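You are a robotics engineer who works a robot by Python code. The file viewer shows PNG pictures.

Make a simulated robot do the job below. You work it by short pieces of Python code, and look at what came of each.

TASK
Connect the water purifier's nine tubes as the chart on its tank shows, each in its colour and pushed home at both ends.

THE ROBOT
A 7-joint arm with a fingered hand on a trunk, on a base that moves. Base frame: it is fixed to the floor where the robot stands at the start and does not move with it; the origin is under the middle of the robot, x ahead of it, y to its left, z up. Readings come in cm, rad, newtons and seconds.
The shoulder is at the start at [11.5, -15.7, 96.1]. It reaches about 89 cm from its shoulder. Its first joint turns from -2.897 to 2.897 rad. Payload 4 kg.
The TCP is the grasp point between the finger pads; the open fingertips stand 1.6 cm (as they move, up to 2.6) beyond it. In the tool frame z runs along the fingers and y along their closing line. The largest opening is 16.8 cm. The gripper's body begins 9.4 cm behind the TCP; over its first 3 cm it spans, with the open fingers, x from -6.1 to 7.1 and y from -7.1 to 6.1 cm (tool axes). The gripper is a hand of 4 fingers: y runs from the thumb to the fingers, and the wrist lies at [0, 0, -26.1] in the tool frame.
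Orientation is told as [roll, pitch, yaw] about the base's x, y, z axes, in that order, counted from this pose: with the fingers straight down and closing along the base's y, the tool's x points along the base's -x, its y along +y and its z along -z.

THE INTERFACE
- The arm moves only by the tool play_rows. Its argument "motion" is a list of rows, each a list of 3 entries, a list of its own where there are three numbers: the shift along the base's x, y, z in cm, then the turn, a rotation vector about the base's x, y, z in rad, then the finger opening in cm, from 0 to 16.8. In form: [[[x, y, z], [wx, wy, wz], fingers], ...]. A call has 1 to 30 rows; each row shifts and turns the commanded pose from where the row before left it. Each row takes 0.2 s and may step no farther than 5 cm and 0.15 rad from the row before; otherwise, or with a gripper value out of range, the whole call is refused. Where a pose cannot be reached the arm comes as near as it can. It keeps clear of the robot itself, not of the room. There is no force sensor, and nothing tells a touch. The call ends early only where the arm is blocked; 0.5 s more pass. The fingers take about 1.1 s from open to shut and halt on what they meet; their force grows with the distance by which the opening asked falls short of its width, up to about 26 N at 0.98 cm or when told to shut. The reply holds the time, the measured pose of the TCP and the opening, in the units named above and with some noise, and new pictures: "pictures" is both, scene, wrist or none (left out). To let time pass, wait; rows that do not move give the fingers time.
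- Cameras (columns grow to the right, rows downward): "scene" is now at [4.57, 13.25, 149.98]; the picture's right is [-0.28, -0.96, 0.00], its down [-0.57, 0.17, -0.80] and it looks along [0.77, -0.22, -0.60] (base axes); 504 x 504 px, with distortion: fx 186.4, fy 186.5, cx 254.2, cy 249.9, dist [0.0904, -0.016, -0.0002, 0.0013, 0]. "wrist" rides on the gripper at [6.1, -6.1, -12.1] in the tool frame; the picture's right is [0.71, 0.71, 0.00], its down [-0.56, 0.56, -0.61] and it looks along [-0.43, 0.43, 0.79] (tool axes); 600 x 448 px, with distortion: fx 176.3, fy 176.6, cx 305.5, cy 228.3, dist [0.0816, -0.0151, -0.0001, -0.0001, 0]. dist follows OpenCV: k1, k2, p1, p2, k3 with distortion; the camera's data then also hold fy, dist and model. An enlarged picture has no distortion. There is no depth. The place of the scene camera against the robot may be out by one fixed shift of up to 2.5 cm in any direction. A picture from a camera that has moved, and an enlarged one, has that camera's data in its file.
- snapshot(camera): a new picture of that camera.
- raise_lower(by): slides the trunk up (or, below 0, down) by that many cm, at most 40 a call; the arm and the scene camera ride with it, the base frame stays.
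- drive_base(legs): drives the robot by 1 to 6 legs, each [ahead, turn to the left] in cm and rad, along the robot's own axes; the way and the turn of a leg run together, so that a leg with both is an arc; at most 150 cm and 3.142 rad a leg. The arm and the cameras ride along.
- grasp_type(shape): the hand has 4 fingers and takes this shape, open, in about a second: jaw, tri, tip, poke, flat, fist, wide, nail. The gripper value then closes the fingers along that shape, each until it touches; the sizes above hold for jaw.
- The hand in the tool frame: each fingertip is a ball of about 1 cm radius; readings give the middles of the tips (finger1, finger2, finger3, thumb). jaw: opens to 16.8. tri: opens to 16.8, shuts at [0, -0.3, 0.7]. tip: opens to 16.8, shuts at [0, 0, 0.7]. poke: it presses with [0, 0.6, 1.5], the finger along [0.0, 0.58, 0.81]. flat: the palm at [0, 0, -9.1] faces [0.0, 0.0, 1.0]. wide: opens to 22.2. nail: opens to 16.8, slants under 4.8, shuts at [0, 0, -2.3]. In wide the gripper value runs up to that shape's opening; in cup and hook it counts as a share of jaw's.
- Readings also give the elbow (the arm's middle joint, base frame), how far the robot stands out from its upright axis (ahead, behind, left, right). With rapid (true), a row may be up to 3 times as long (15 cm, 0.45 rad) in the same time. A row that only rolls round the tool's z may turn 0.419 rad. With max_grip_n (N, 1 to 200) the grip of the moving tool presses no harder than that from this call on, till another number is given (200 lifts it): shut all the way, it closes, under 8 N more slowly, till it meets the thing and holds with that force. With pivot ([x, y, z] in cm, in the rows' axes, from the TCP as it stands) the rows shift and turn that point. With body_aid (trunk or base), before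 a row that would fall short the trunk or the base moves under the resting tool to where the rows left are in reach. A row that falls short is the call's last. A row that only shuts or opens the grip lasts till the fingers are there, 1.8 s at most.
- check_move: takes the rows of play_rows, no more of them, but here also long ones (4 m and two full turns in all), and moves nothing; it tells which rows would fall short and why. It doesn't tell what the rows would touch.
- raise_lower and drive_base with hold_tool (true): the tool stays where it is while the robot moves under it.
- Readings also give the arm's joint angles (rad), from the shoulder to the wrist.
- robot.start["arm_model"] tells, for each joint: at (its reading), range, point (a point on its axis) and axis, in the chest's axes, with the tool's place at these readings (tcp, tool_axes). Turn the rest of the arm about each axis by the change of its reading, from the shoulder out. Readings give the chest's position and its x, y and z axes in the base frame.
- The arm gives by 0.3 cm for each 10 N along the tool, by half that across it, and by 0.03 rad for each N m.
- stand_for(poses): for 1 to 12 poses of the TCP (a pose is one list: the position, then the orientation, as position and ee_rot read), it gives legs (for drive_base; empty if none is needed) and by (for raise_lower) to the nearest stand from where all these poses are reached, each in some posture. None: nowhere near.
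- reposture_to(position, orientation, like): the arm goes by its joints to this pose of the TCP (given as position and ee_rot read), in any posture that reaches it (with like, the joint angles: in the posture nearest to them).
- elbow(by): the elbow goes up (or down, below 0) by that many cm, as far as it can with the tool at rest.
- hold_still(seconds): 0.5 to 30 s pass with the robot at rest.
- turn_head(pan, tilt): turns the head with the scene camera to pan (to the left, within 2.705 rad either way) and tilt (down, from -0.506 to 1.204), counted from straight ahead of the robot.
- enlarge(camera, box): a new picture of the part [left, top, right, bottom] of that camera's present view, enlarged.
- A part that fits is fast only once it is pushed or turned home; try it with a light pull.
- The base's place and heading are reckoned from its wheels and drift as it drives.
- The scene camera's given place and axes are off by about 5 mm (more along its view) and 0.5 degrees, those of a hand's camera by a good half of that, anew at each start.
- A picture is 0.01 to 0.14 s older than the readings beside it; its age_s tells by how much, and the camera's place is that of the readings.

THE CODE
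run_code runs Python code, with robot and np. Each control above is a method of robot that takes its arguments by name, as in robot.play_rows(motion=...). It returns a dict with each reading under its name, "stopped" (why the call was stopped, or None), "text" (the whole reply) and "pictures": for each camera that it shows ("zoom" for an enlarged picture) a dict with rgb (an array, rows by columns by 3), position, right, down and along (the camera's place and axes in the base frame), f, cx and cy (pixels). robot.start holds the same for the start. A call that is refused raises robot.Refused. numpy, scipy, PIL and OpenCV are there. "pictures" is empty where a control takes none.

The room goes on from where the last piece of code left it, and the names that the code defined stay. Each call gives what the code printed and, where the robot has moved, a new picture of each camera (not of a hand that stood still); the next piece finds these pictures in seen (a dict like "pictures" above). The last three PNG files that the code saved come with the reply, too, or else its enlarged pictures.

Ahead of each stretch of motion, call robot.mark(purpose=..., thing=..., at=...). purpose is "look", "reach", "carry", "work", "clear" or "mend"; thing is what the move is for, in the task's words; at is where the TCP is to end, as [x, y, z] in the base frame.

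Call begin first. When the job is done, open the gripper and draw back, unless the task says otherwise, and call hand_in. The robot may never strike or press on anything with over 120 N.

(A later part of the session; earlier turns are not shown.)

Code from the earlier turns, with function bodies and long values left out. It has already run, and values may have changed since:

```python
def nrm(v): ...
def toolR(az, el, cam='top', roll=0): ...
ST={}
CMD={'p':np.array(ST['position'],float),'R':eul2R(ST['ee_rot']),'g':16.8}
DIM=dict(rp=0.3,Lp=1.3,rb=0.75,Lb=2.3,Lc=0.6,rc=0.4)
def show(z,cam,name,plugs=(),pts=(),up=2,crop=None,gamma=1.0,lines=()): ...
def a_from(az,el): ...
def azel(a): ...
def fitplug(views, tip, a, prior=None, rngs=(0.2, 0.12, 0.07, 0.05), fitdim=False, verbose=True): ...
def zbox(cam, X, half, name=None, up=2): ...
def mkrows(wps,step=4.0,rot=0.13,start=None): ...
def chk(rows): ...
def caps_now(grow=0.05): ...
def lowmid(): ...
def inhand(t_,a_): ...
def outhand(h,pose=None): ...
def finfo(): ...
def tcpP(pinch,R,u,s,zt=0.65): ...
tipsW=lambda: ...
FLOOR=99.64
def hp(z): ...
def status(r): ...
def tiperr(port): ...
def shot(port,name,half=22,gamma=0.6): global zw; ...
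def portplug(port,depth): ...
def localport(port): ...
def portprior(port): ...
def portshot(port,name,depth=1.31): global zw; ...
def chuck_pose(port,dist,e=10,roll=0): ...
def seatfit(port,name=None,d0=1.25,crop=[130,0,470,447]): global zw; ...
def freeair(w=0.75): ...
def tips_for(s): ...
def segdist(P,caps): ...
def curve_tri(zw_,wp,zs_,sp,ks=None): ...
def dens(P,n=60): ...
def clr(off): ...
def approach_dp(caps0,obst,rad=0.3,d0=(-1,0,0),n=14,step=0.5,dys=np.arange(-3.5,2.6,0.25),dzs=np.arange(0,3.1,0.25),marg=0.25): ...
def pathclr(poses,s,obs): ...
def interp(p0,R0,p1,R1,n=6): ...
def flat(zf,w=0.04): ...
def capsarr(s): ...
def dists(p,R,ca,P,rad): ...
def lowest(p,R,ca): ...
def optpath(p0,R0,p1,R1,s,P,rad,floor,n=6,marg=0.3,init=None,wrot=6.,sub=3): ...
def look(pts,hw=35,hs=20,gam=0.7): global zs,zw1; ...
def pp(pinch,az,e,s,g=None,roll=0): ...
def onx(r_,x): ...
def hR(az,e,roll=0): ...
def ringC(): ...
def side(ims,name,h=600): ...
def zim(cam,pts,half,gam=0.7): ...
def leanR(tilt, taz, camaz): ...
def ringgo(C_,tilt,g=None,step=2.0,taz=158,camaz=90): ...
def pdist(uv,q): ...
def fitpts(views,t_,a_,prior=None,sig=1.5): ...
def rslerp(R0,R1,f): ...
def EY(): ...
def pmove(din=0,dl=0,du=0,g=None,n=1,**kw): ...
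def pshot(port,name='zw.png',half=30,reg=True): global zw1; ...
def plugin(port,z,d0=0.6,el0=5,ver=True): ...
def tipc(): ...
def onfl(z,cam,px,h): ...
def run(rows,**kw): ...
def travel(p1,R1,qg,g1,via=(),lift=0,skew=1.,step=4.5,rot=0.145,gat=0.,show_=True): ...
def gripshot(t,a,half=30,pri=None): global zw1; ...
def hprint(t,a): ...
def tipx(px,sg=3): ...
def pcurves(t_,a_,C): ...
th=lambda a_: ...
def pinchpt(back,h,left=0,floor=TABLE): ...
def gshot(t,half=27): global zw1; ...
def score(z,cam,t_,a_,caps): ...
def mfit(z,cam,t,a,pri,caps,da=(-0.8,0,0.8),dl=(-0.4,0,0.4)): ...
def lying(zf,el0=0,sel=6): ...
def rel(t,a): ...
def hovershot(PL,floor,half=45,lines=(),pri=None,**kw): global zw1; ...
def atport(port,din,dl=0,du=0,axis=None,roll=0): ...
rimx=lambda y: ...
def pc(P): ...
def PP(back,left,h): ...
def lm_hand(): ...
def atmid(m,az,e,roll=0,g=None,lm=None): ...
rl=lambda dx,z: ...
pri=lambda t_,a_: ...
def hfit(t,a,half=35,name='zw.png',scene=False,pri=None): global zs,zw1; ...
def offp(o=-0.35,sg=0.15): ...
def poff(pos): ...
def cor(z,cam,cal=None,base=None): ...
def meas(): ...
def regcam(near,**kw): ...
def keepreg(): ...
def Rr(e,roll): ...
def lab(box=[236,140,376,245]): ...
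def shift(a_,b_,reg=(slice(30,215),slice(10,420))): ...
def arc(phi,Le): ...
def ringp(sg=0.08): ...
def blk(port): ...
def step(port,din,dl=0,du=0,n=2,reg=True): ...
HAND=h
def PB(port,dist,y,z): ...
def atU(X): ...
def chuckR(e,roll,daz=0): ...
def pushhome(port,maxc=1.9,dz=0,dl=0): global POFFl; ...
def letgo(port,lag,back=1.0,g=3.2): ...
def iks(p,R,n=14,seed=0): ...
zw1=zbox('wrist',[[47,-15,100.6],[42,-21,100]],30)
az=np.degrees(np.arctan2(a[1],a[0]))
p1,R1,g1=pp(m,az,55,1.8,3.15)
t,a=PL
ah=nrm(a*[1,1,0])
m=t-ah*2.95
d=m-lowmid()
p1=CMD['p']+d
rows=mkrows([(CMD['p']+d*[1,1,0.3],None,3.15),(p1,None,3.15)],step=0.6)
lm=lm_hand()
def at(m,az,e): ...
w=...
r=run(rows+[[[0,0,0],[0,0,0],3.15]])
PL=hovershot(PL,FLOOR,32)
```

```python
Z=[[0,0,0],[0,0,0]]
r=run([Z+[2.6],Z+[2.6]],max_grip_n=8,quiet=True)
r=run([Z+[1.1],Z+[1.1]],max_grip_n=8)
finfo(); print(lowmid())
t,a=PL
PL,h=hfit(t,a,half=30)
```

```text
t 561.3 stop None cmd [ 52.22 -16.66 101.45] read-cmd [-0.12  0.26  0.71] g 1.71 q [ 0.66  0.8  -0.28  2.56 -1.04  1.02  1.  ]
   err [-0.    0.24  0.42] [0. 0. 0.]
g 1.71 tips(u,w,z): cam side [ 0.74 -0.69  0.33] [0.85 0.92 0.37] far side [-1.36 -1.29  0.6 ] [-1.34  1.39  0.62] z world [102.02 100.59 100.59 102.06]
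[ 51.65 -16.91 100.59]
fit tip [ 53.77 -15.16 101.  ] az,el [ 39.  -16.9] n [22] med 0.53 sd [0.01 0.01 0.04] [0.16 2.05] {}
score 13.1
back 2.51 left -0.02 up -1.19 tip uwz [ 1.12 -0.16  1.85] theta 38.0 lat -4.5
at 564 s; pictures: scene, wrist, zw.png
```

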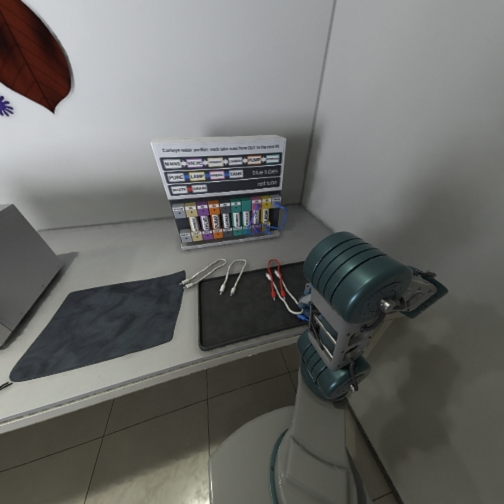

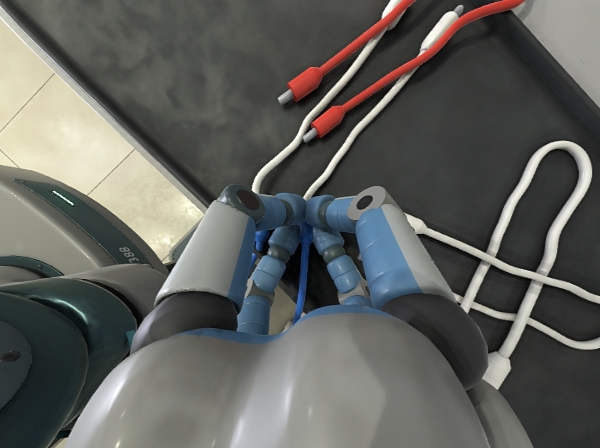

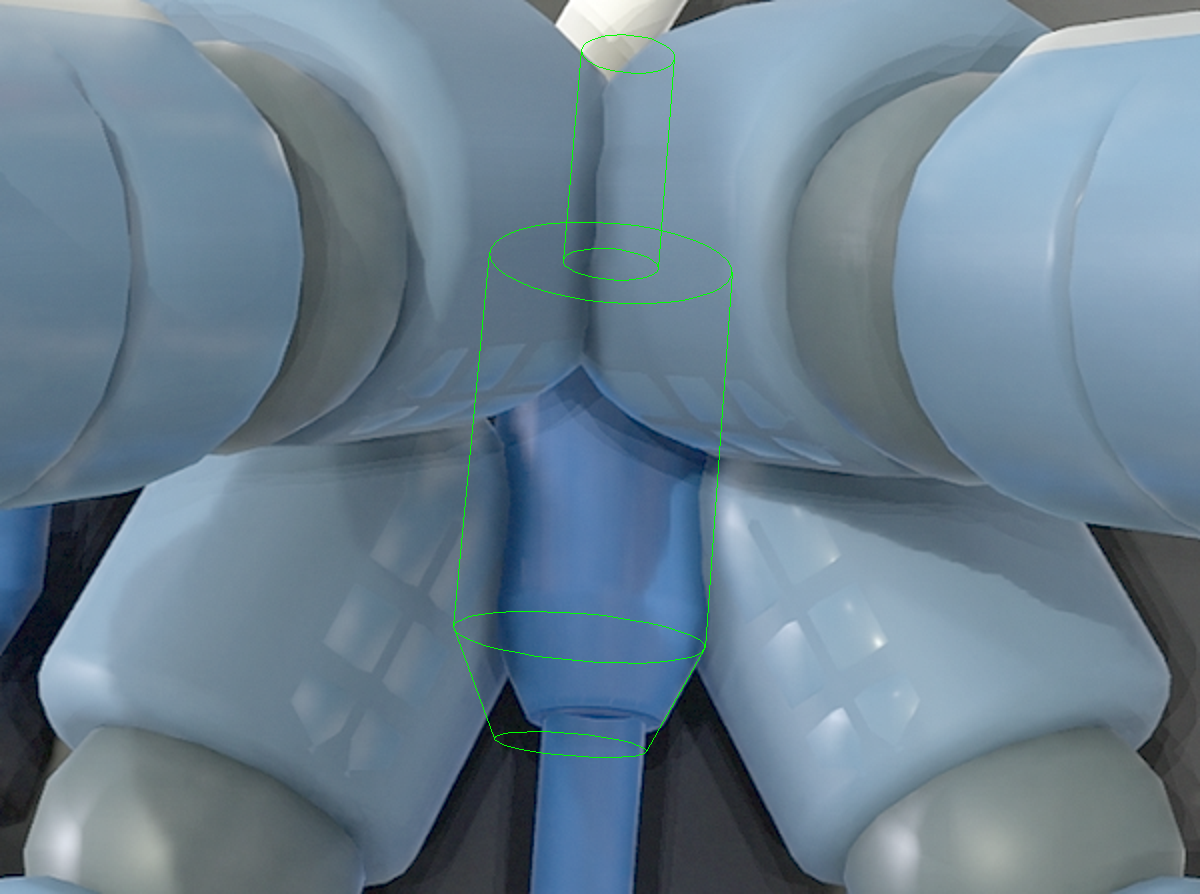

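```python
print(DIM)
t,a=np.array([53.6,-15.2,100.3]),a_from(np.radians(43),np.radians(-4))
pts=[('end',(528,722)),('end',(660,722)),('cone',(515,690)),('cone',(683,690)),('end',(595,706))]
m=lowmid()
try:
    t,a=fitpts([(zw1,'w',pts)],t,a,prior=lambda t_,a_:[((m-t_)@nrm(np.cross([0,0,1],a_)))/0.08,(azel(a_)[1]+0.05)/0.15,(azel(a_)[0]-np.radians(43))/0.1])
    hprint(t,a); show(zw1,'w','zw.png',[(t,a)],gamma=0.55)
except Exception as e: print(e)
```

```text
{'rp': 0.275, 'Lp': 1.31, 'rb': 0.702, 'Lb': 2.2, 'Lc': 0.6, 'rc': 0.42}
fit [ 53.59 -15.33  98.82] [ 40.9 -21.9] res [-0.1  0.3 -0.2 -0.2 -0.4  1.  -2.2 -0.4] sd [0.07 0.07 0.38] [0.91 1.74]
back 2.98 left 0.08 up 0.71 tip uwz [-0.33 -0.16  3.49] theta 33.0 lat -2.6
at 567 s; pictures: zw.png
```

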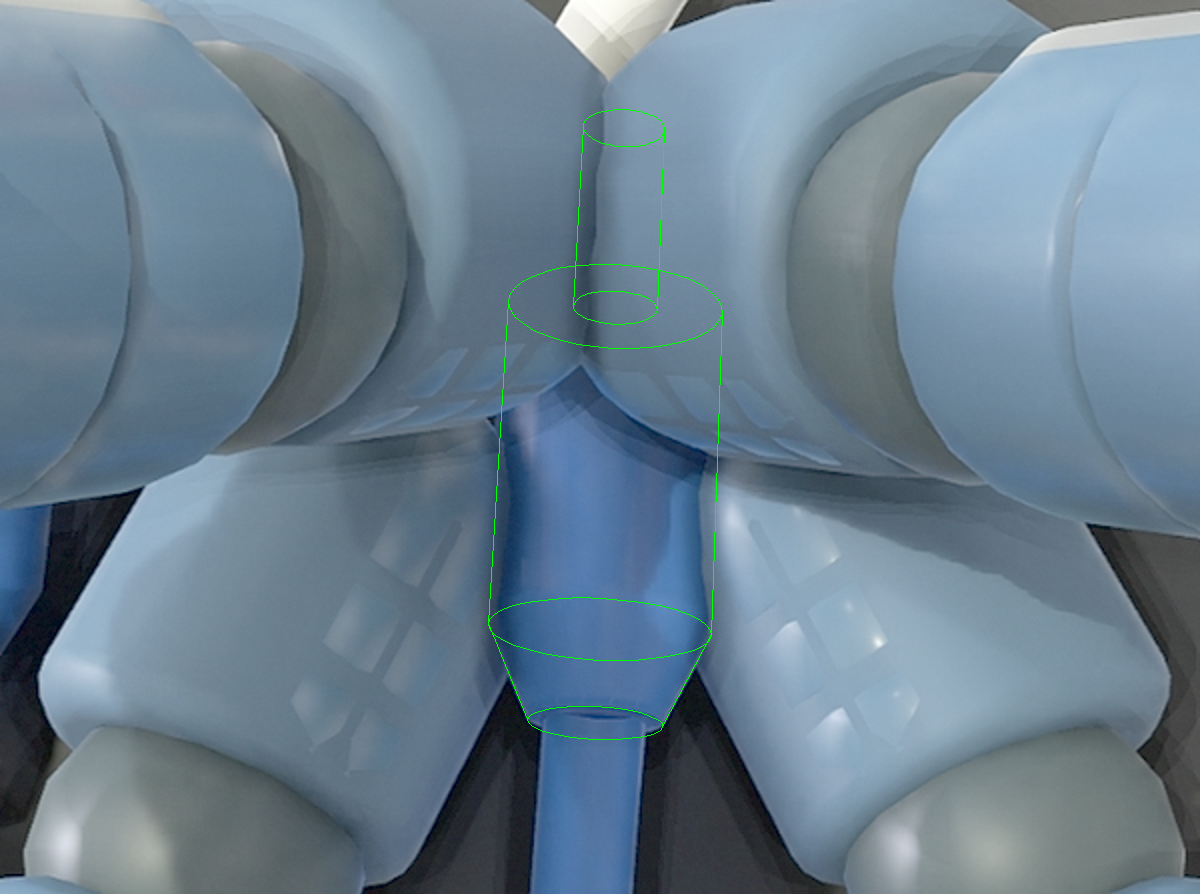

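```python
ah=a_from(np.radians(43),0)
p1=CMD['p']-ah*1.6+[0,0,1.8]
robot.mark(purpose='carry',thing='blue tube',at=[float(x) for x in p1])
r=run(mkrows([(p1,None,None)],step=0.6)+[Z+[1.1]],max_grip_n=8)
finfo(); print(lowmid())
gshot(lowmid(),45)
zs=zbox('scene',[lowmid()],22); show(zs,'s','zs.png',gamma=0.6)
```

```text
t 568.1 stop None cmd [ 51.05 -17.75 103.25] read-cmd [-0.23  0.23  0.41] g 1.71 q [ 0.7   0.82 -0.29  2.52 -1.15  1.08  1.06]
   err [-0.19  0.31  0.26] [0. 0. 0.]
g 1.71 tips(u,w,z): cam side [ 0.74 -0.69  0.33] [0.85 0.92 0.37] far side [-1.36 -1.29  0.6 ] [-1.34  1.39  0.62] z world [103.66 102.23 102.24 103.7 ]
[ 50.27 -17.93 102.23]
at 570 s; pictures: scene, wrist, zw.png, zs.png
```

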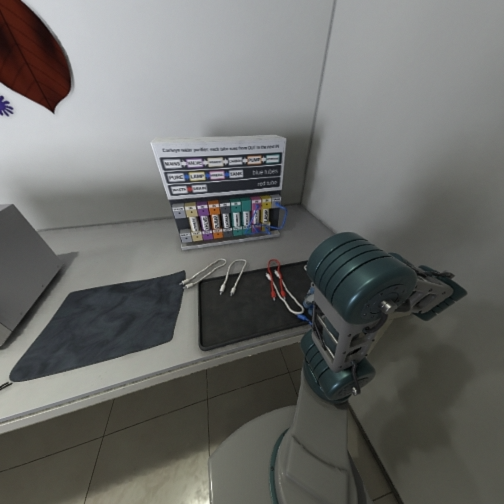

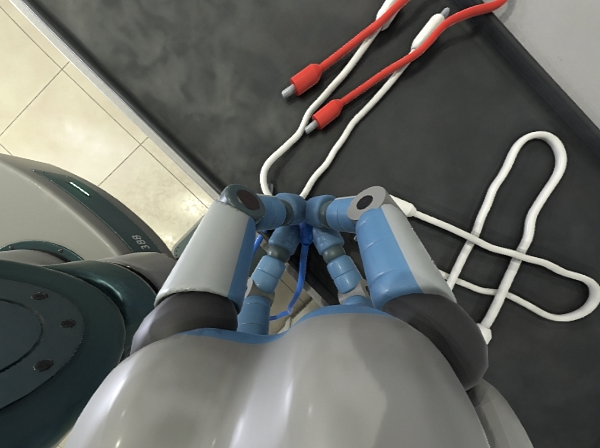

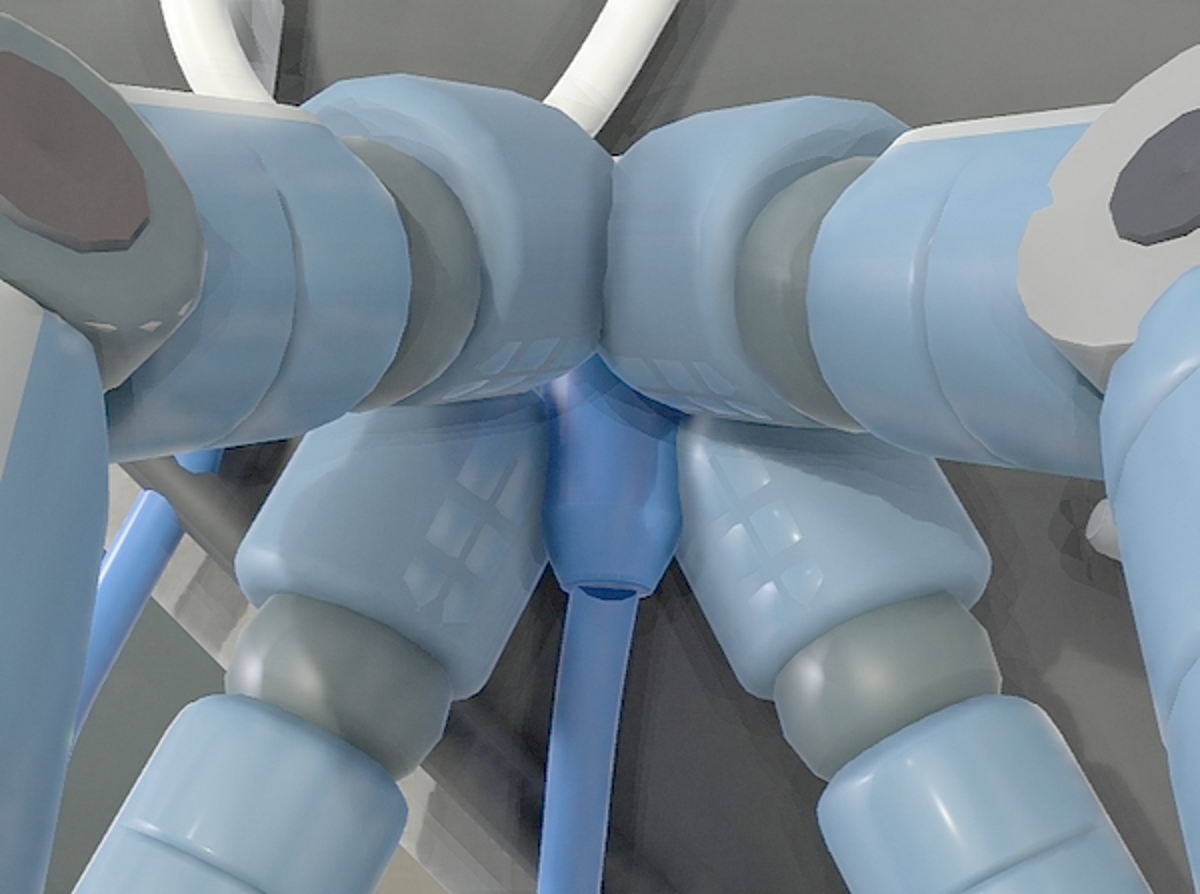

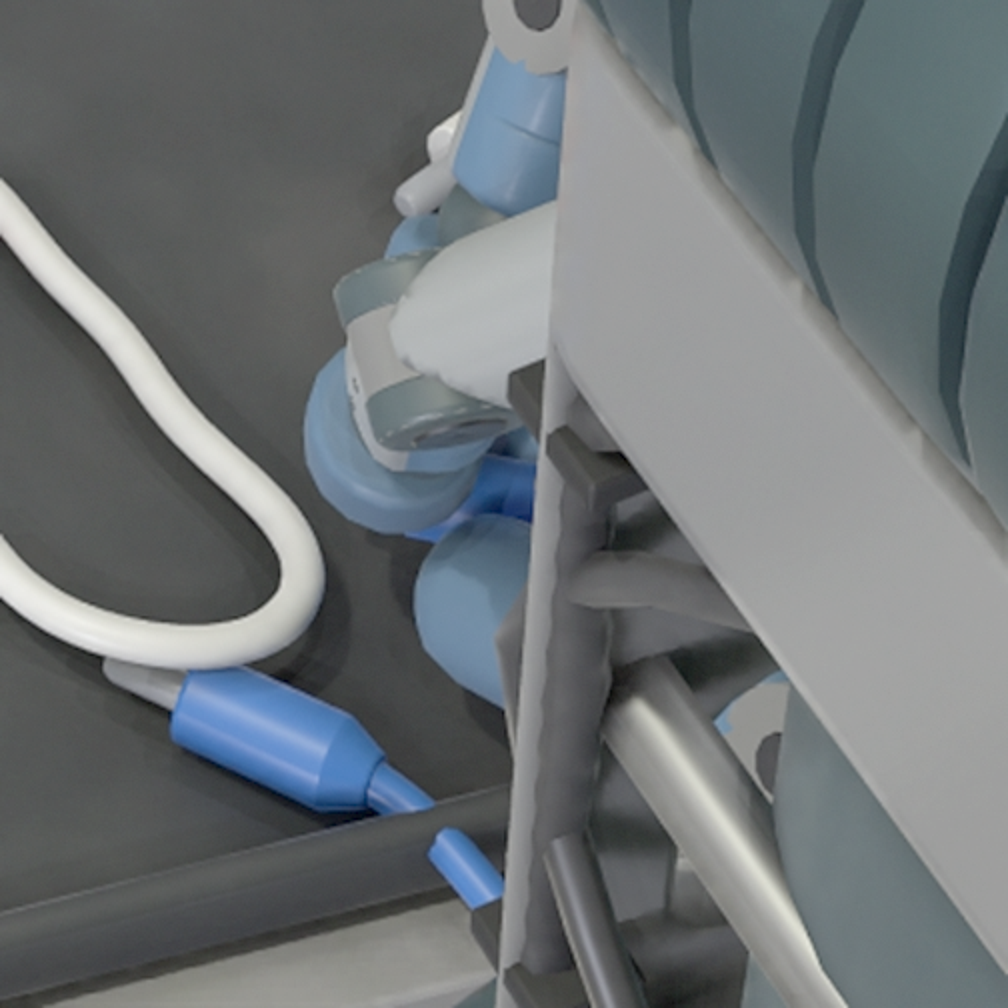

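```python
r=run([Z+[0.7],Z+[0.7]],max_grip_n=14)
finfo(); print(lowmid())
gshot(lowmid(),35)
zs=zbox('scene',[lowmid()],16); show(zs,'s','zs.png',gamma=0.6)
```

```text
t 576.9 stop None cmd [ 51.05 -17.75 103.25] read-cmd [-0.25  0.23  0.42] g 1.69 q [ 0.7   0.82 -0.29  2.52 -1.15  1.08  1.06]
   err [-0.18  0.31  0.26] [0. 0. 0.]
g 1.69 tips(u,w,z): cam side [ 0.53 -0.54  0.22] [0.79 0.76 0.35] far side [-1.3  -1.3   0.67] [-1.34  1.39  0.62] z world [103.63 102.21 102.24 103.68]
[ 50.32 -17.89 102.22]
at 578 s; pictures: scene, wrist, zw.png, zs.png
```

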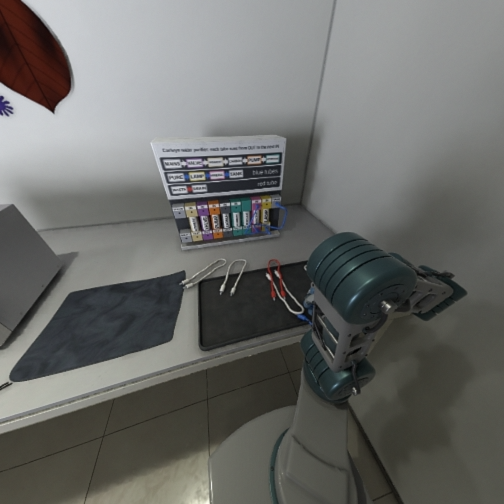

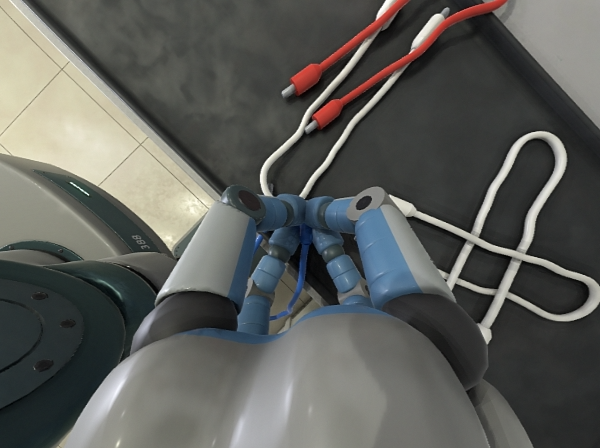

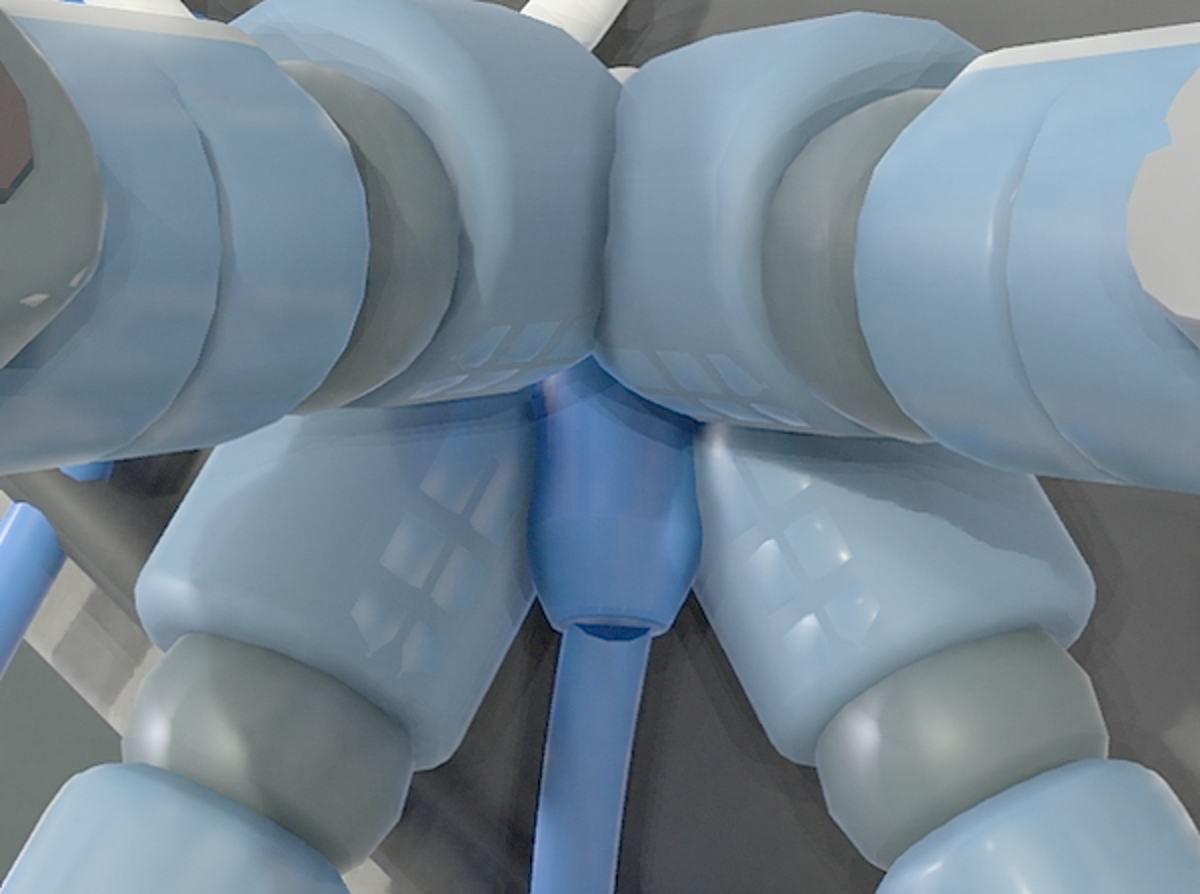

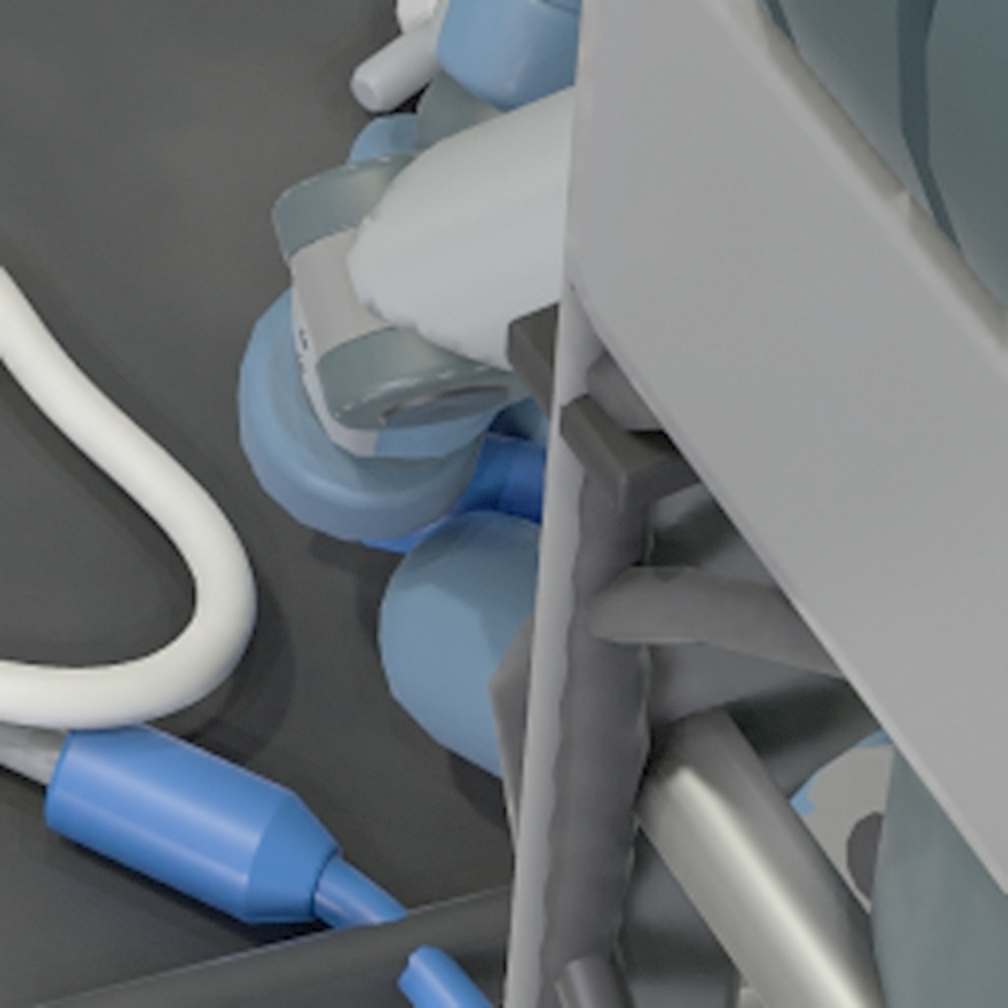

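```python
t,a=lowmid()+a_from(np.radians(43),0)*2.9+[0,0,0.3],a_from(np.radians(43),np.radians(-4))
pts=[('tip',(624,67)),('end',(556,629)),('end',(667,634)),('cone',(539,592)),('cone',(689,596)),('end',(612,620)),('side',(528,520)),('side',(700,530))]
t,a=fitpts([(zw1,'w',pts)],t,a,prior=offp(-0.35,0.2))
h=hprint(t,a); show(zw1,'w','zw.png',[(t,a)],gamma=0.55); show(zs,'s','zs.png',[(t,a)],gamma=0.6)
print(HAND)
```

```text
fit [ 52.4  -16.13 101.25] [ 42.  -10.7] res [-1.7 -2.2 -3.  -0.  -1.4 -3.2 -6.5  7.6  4.   1. ] sd [0.03 0.03 0.05] [0.67 1.28]
back 2.86 left 0.08 up 0.45 tip uwz [ 0.35 -0.12  3.01] theta 44.2 lat -1.7
(array([-0.05,  0.03,  2.83]), array([ 0.08, -0.02,  1.  ]))
at 581 s; pictures: zw.png, zs.png
```

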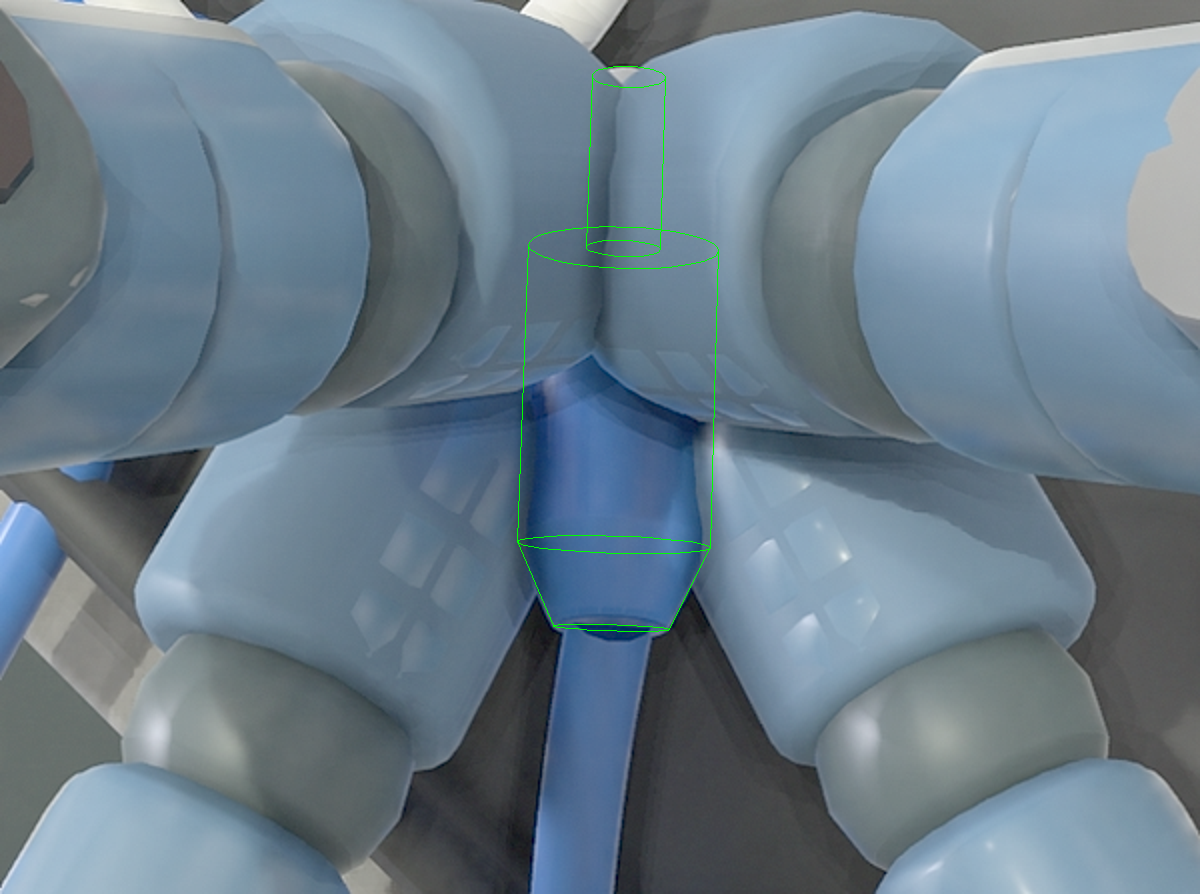

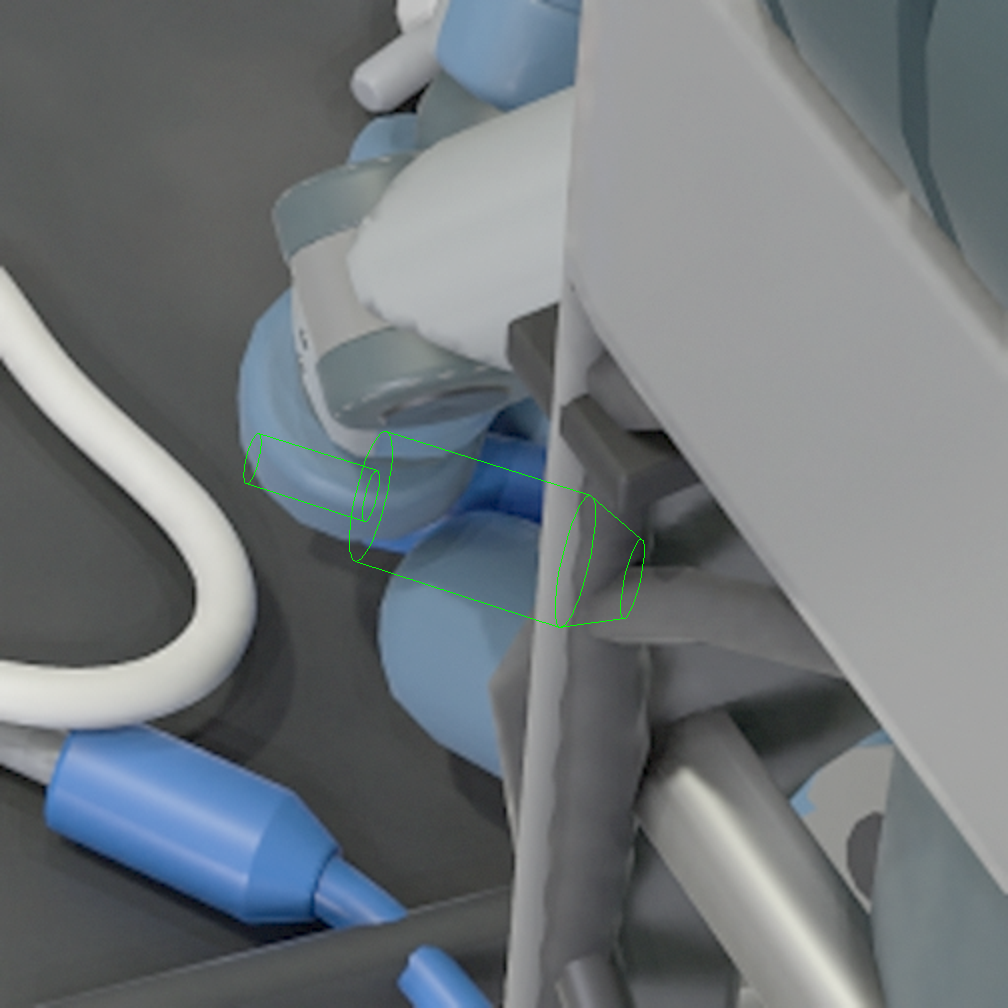

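```python
pts=[('tip',(624,67)),('end',(556,629)),('end',(667,634)),('cone',(539,592)),('cone',(689,596)),('end',(612,620))]
t1,a1=fitpts([(zw1,'w',pts)],t,a,prior=offp(-0.2,0.4)); hprint(t1,a1)
ps=[('side',(492,437)),('side',(543,450)),('side',(375,547)),('side',(400,552))]
t2_,a2_=fitpts([(zw1,'w',pts),(zs,'s',ps)],t1,a1,prior=offp(-0.2,0.4),sig=2); hprint(t2_,a2_)
zc=cor(zs,'s'); T=tipsW()
circ=[]
for c in T:
    v=nrm(c-zc['position']); e1=nrm(np.cross(v,[0,0,1])); e2=np.cross(v,e1); th=np.linspace(0,2*np.pi,40)[:,None]; circ.append(c+0.98*(np.cos(th)*e1+np.sin(th)*e2))
show(zs,'s','zs.png',[(t1,a1)],gamma=0.6,lines=circ); show(zw1,'w','zw.png',[(t1,a1)],gamma=0.55)
```

```text
fit [ 52.42 -16.16 101.39] [ 41.6 -14.4] res [-0.5  2.4  2.9 -0.8  0.3 -1.4  0.8  1.1] sd [0.05 0.04 0.07] [0.95 1.41]
back 2.84 left 0.09 up 0.13 tip uwz [ 0.43 -0.15  2.88] theta 40.6 lat -2.1
fit [ 52.41 -16.16 101.45] [ 41.7 -15.7] res [-0.2  2.   2.3 -1.   0.6 -0.4 -0.2 -0.2  0.5 -0.3  0.5  1.1] sd [0.04 0.04 0.03] [0.74 0.77]
back 2.82 left 0.09 up 0.01 tip uwz [ 0.45 -0.15  2.83] theta 39.2 lat -2.0
at 584 s; pictures: zs.png, zw.png
```

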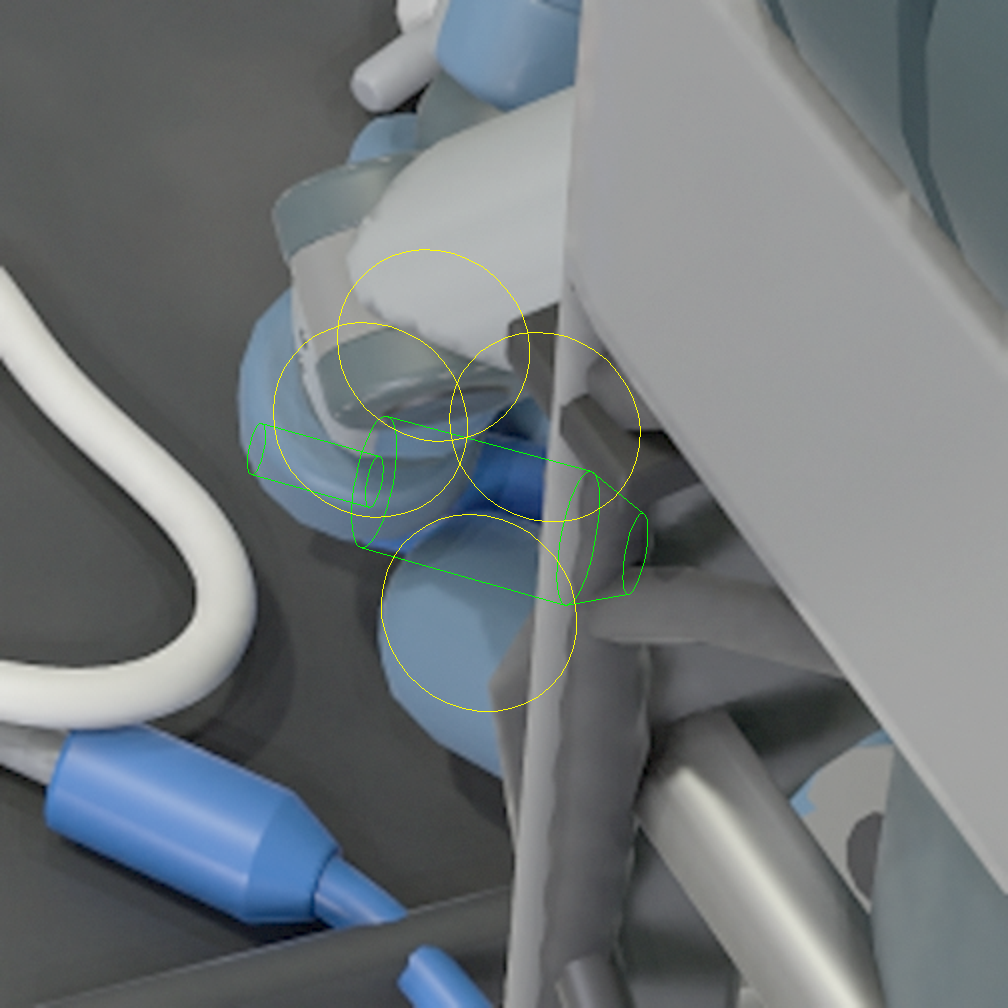

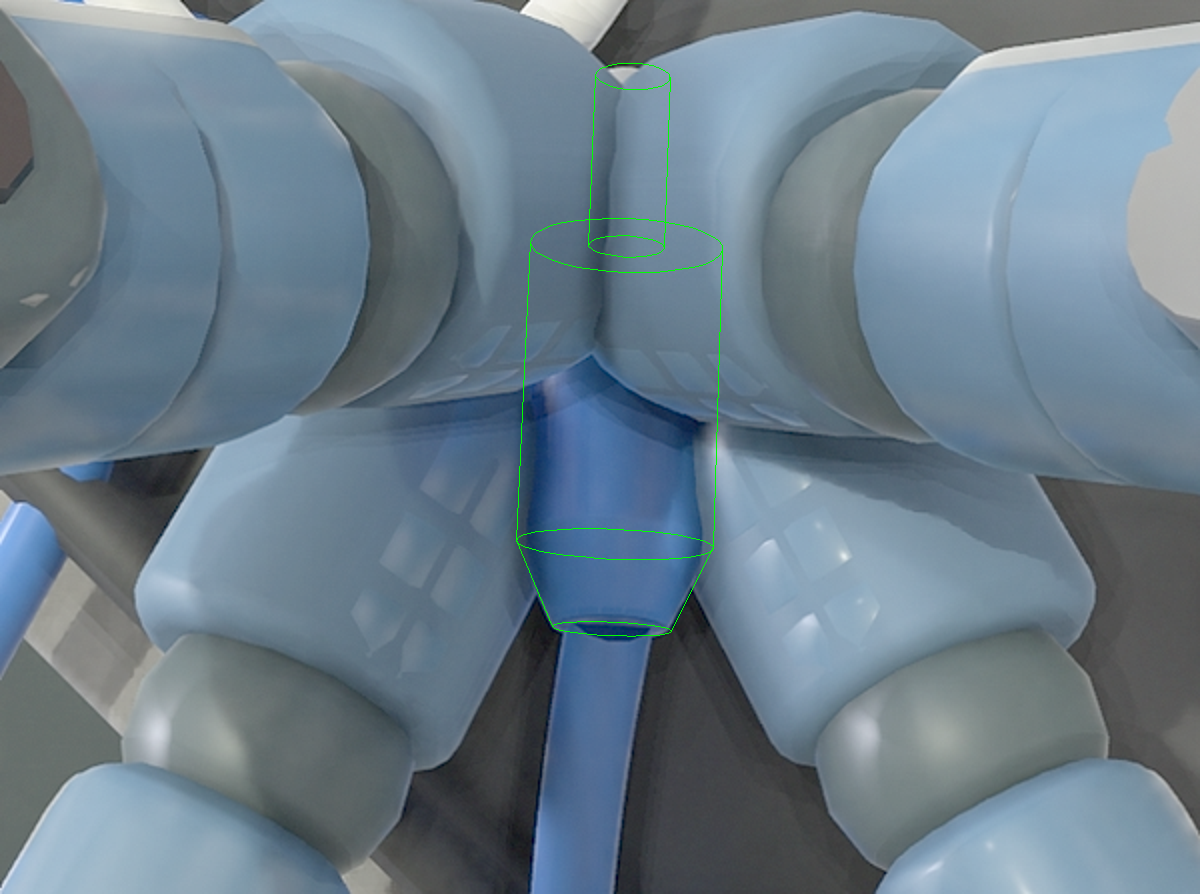

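```python
HAND=inhand(t2_,a2_)
OFFS=meas()[0]-CMD['p']; print(OFFS)
w=[atmid([48.4,-18.6,102.5],62,48),atmid([46.8,-19.0,101.9],82,40)]
rows=mkrows(w,step=1.0,rot=0.1); r=chk(rows)
robot.mark(purpose='carry',thing='blue tube',at=[float(x) for x in w[-1][0]])
r=run(rows+[Z+[0.7]],max_grip_n=14)
finfo(); print(lowmid())
tH,aH=outhand(HAND)
rim=[[[47.31+0.0287*(y+13.3),y,100.7] for y in (-24,-10)],[[46.72+0.0287*(y+13.3),y,100.7] for y in (-24,-10)]]
zw1=zbox('wrist',[lowmid()],55); show(zw1,'w','zw.png',[(tH,aH)],gamma=0.5,lines=rim)
```

```text
[-0.18  0.31  0.26]
8 rows: every row is in reach
t 588.5 stop None cmd [ 47.07 -18.97 103.07] read-cmd [-0.2   0.16  0.53] g 1.69 q [ 0.99  0.27  0.29  2.14 -1.46  1.24  0.96]
   err [-0.16  0.18  0.32] [0.   0.01 0.01]
g 1.69 tips(u,w,z): cam side [ 0.53 -0.54  0.22] [0.79 0.76 0.35] far side [-1.3  -1.3   0.67] [-1.34  1.39  0.62] z world [103.7  102.   102.02 103.82]
[ 46.98 -19.1  102.01]
at 589 s; pictures: scene, wrist, zw.png
```

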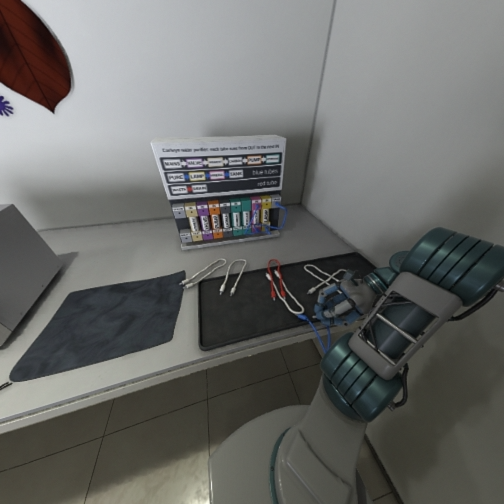

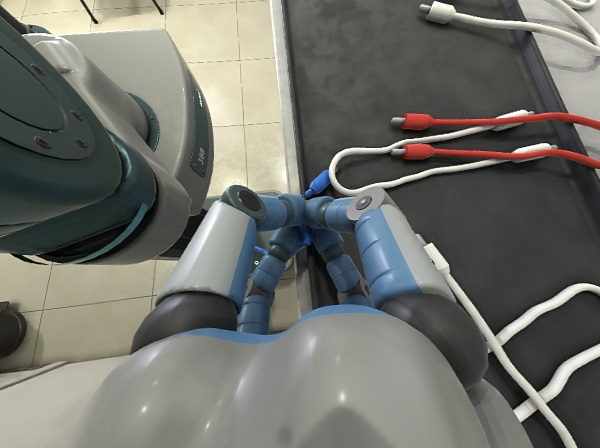

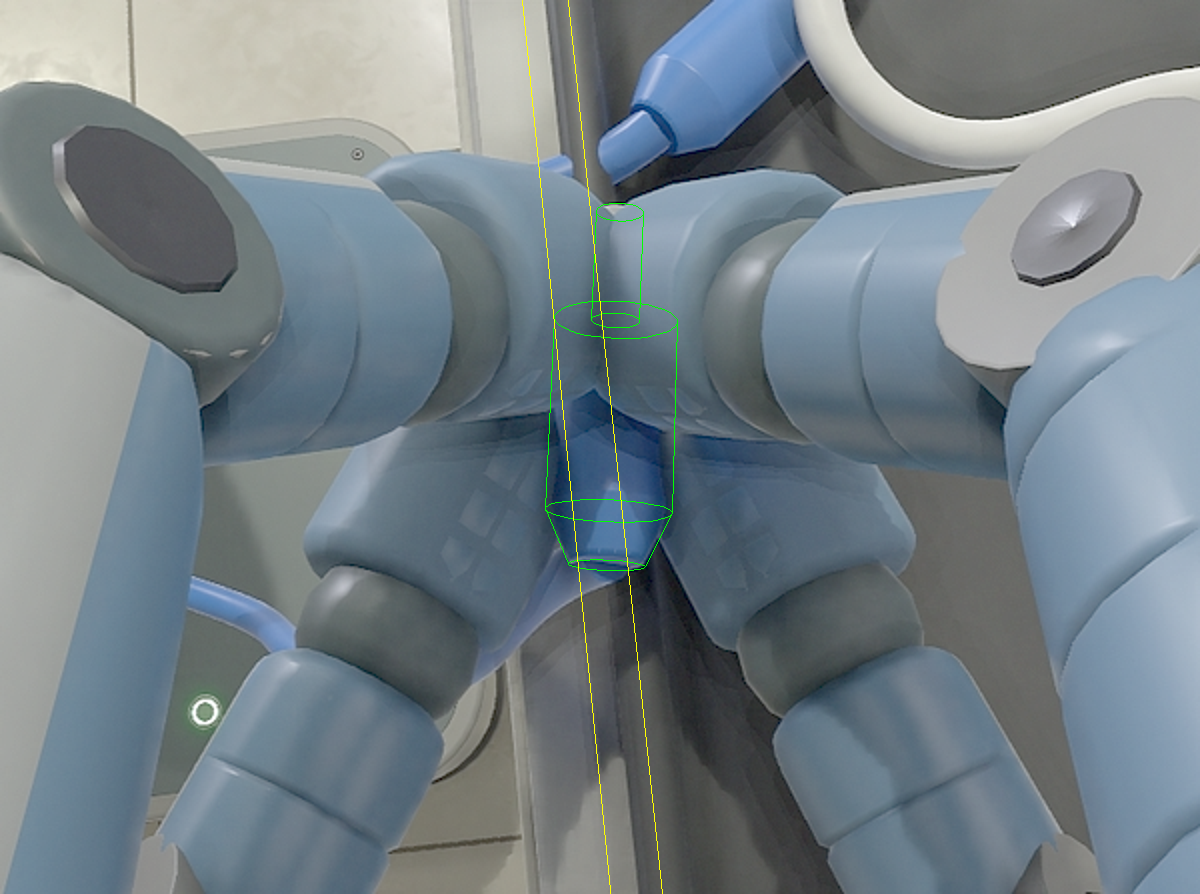

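```python
r=run([[[0,0,-0.3],[0,0,0],0.7],[[0,0,-0.3],[0,0,0],0.7]],max_grip_n=14,quiet=True); print(lowmid())
r=run([Z+[2.25]],max_grip_n=2,quiet=True); finfo()
r=run([[[0,0,-0.25],[0,0,0],2.25],[[0,0,-0.25],[0,0,0],2.25],Z+[2.25]],max_grip_n=2)
finfo(); print(lowmid())
gshot(lowmid(),35)
zs=zbox('scene',[lowmid()],16); show(zs,'s','zs.png',gamma=0.6)
```

```text
[ 46.84 -19.03 101.51]
g 2.23 tips(u,w,z): cam side [ 1.34 -1.47  0.56] [1.45 1.38 0.59] far side [-1.53 -1.56  0.73] [-1.58  1.44  0.8 ] z world [103.62 101.31 101.24 103.7 ]
t 593.7 stop None cmd [ 47.07 -18.97 101.97] read-cmd [-0.12  0.2   0.5 ] g 2.34 q [ 0.99  0.27  0.3   2.17 -1.36  1.23  0.86]
   err [-0.04  0.33  0.45] [0.   0.   0.01]
g 2.34 tips(u,w,z): cam side [ 1.5  -1.33  0.74] [1.42 1.49 0.75] far side [-1.49 -1.46  0.66] [-1.58  1.44  0.8 ] z world [103.09 100.85 100.71 103.04]
[ 46.98 -19.06 100.78]
at 594 s; pictures: scene, wrist, zw.png, zs.png
```

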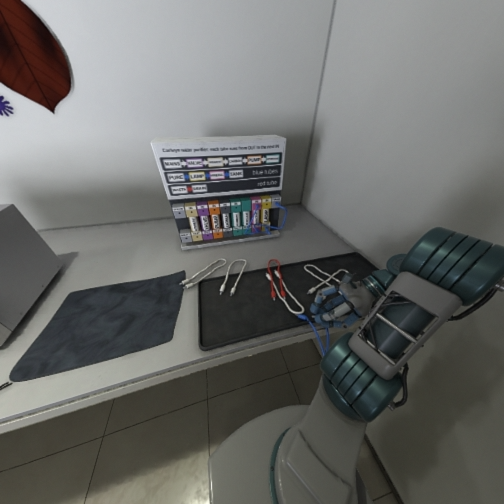

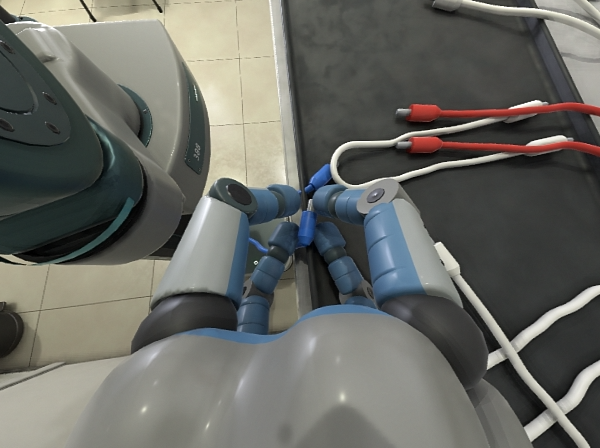

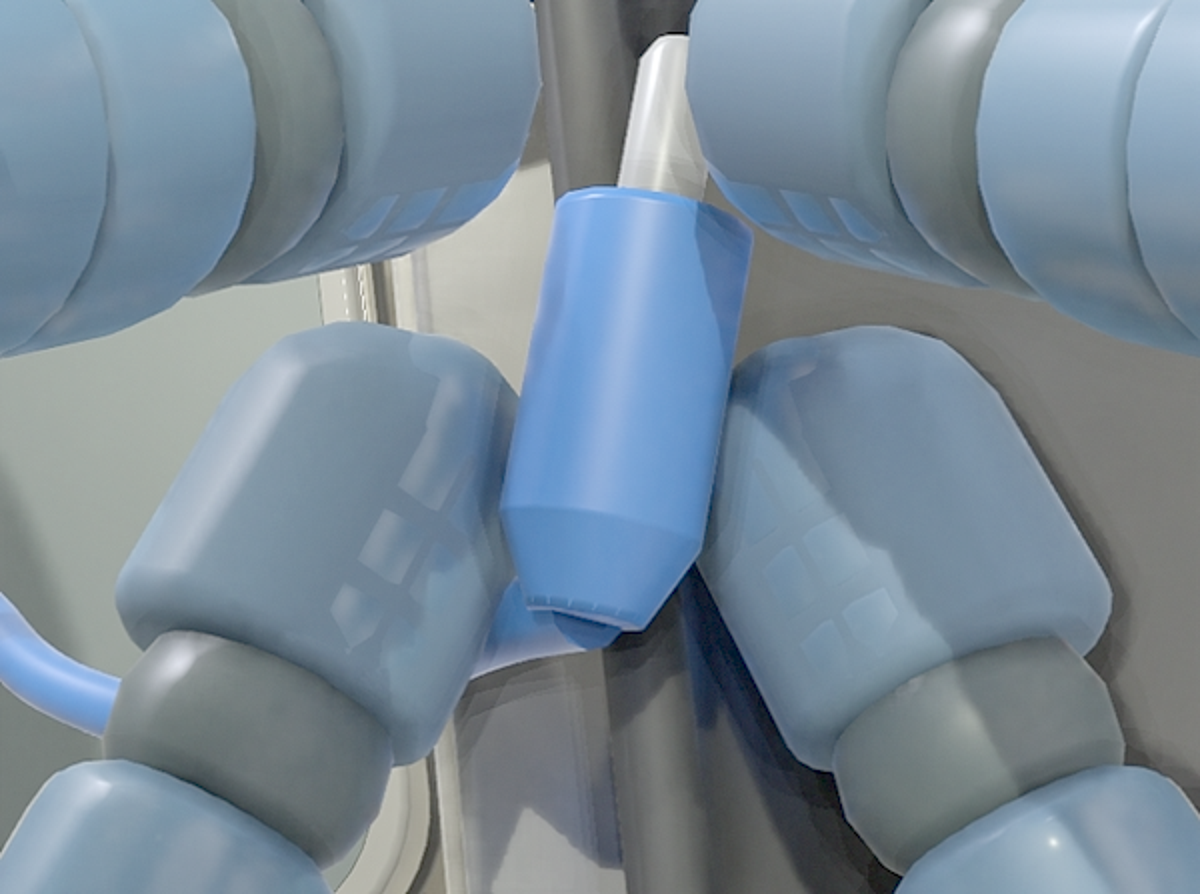

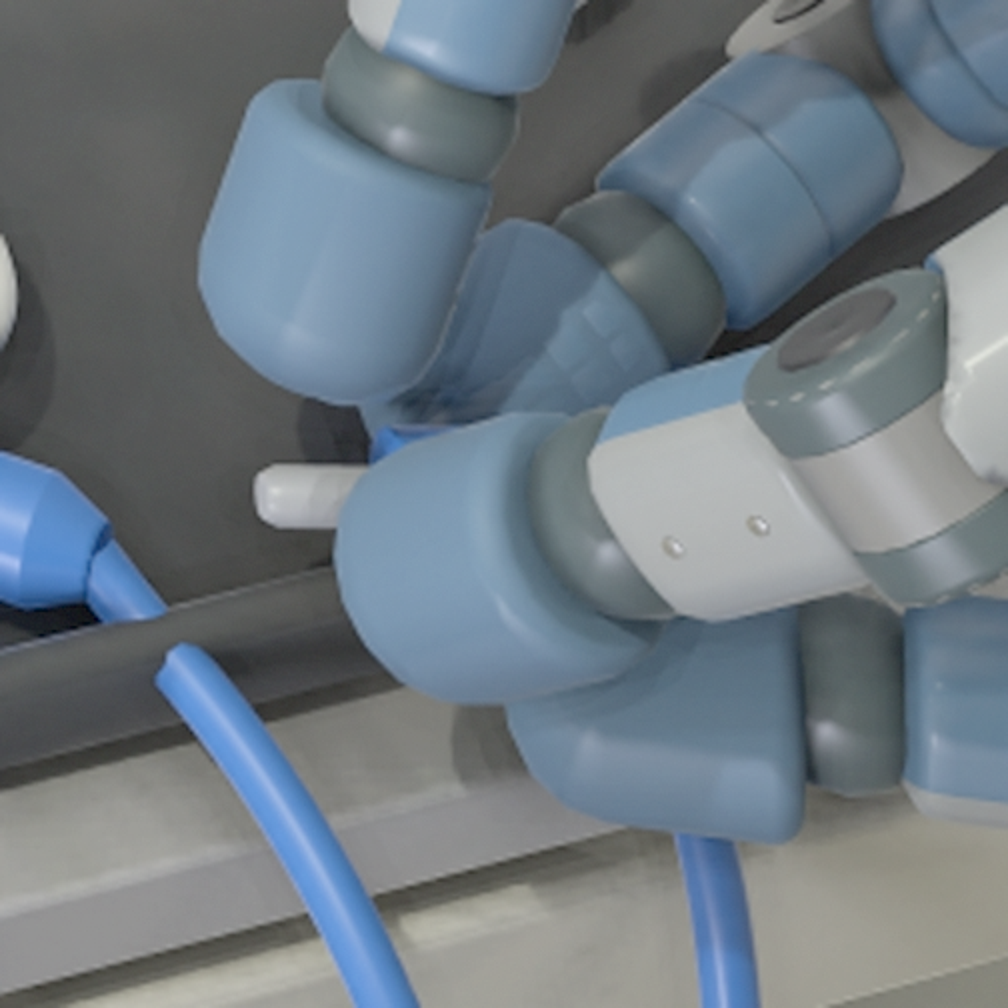

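```python
t,a=lowmid()+a_from(np.radians(74),0)*2.9+[0,0,0.6],a_from(np.radians(74),0)
t,a=fitplug([(zw1,'w',caps_now(0.0)),(zs,'s',caps_now(0.15))],t,a,prior=lambda t_,a_:[(a_[2])/0.3],rngs=(.3,.2,.1,.06))
h=hprint(t,a); show(zw1,'w','zw.png',[(t,a)],gamma=0.55); show(zs,'s','zs.png',[(t,a)],gamma=0.6)
```

```text
fit tip [ 47.82 -16.47 101.24] az,el [ 73.6 -10.9] n [56, 24] med 1.06 sd [0.01 0.01 0.02] [0.12 0.76] {}
back 2.58 left 0.08 up -0.97 tip uwz [ 0.54 -0.5   2.48] theta 28.9 lat -8.6
at 594 s; pictures: zw.png, zs.png
```

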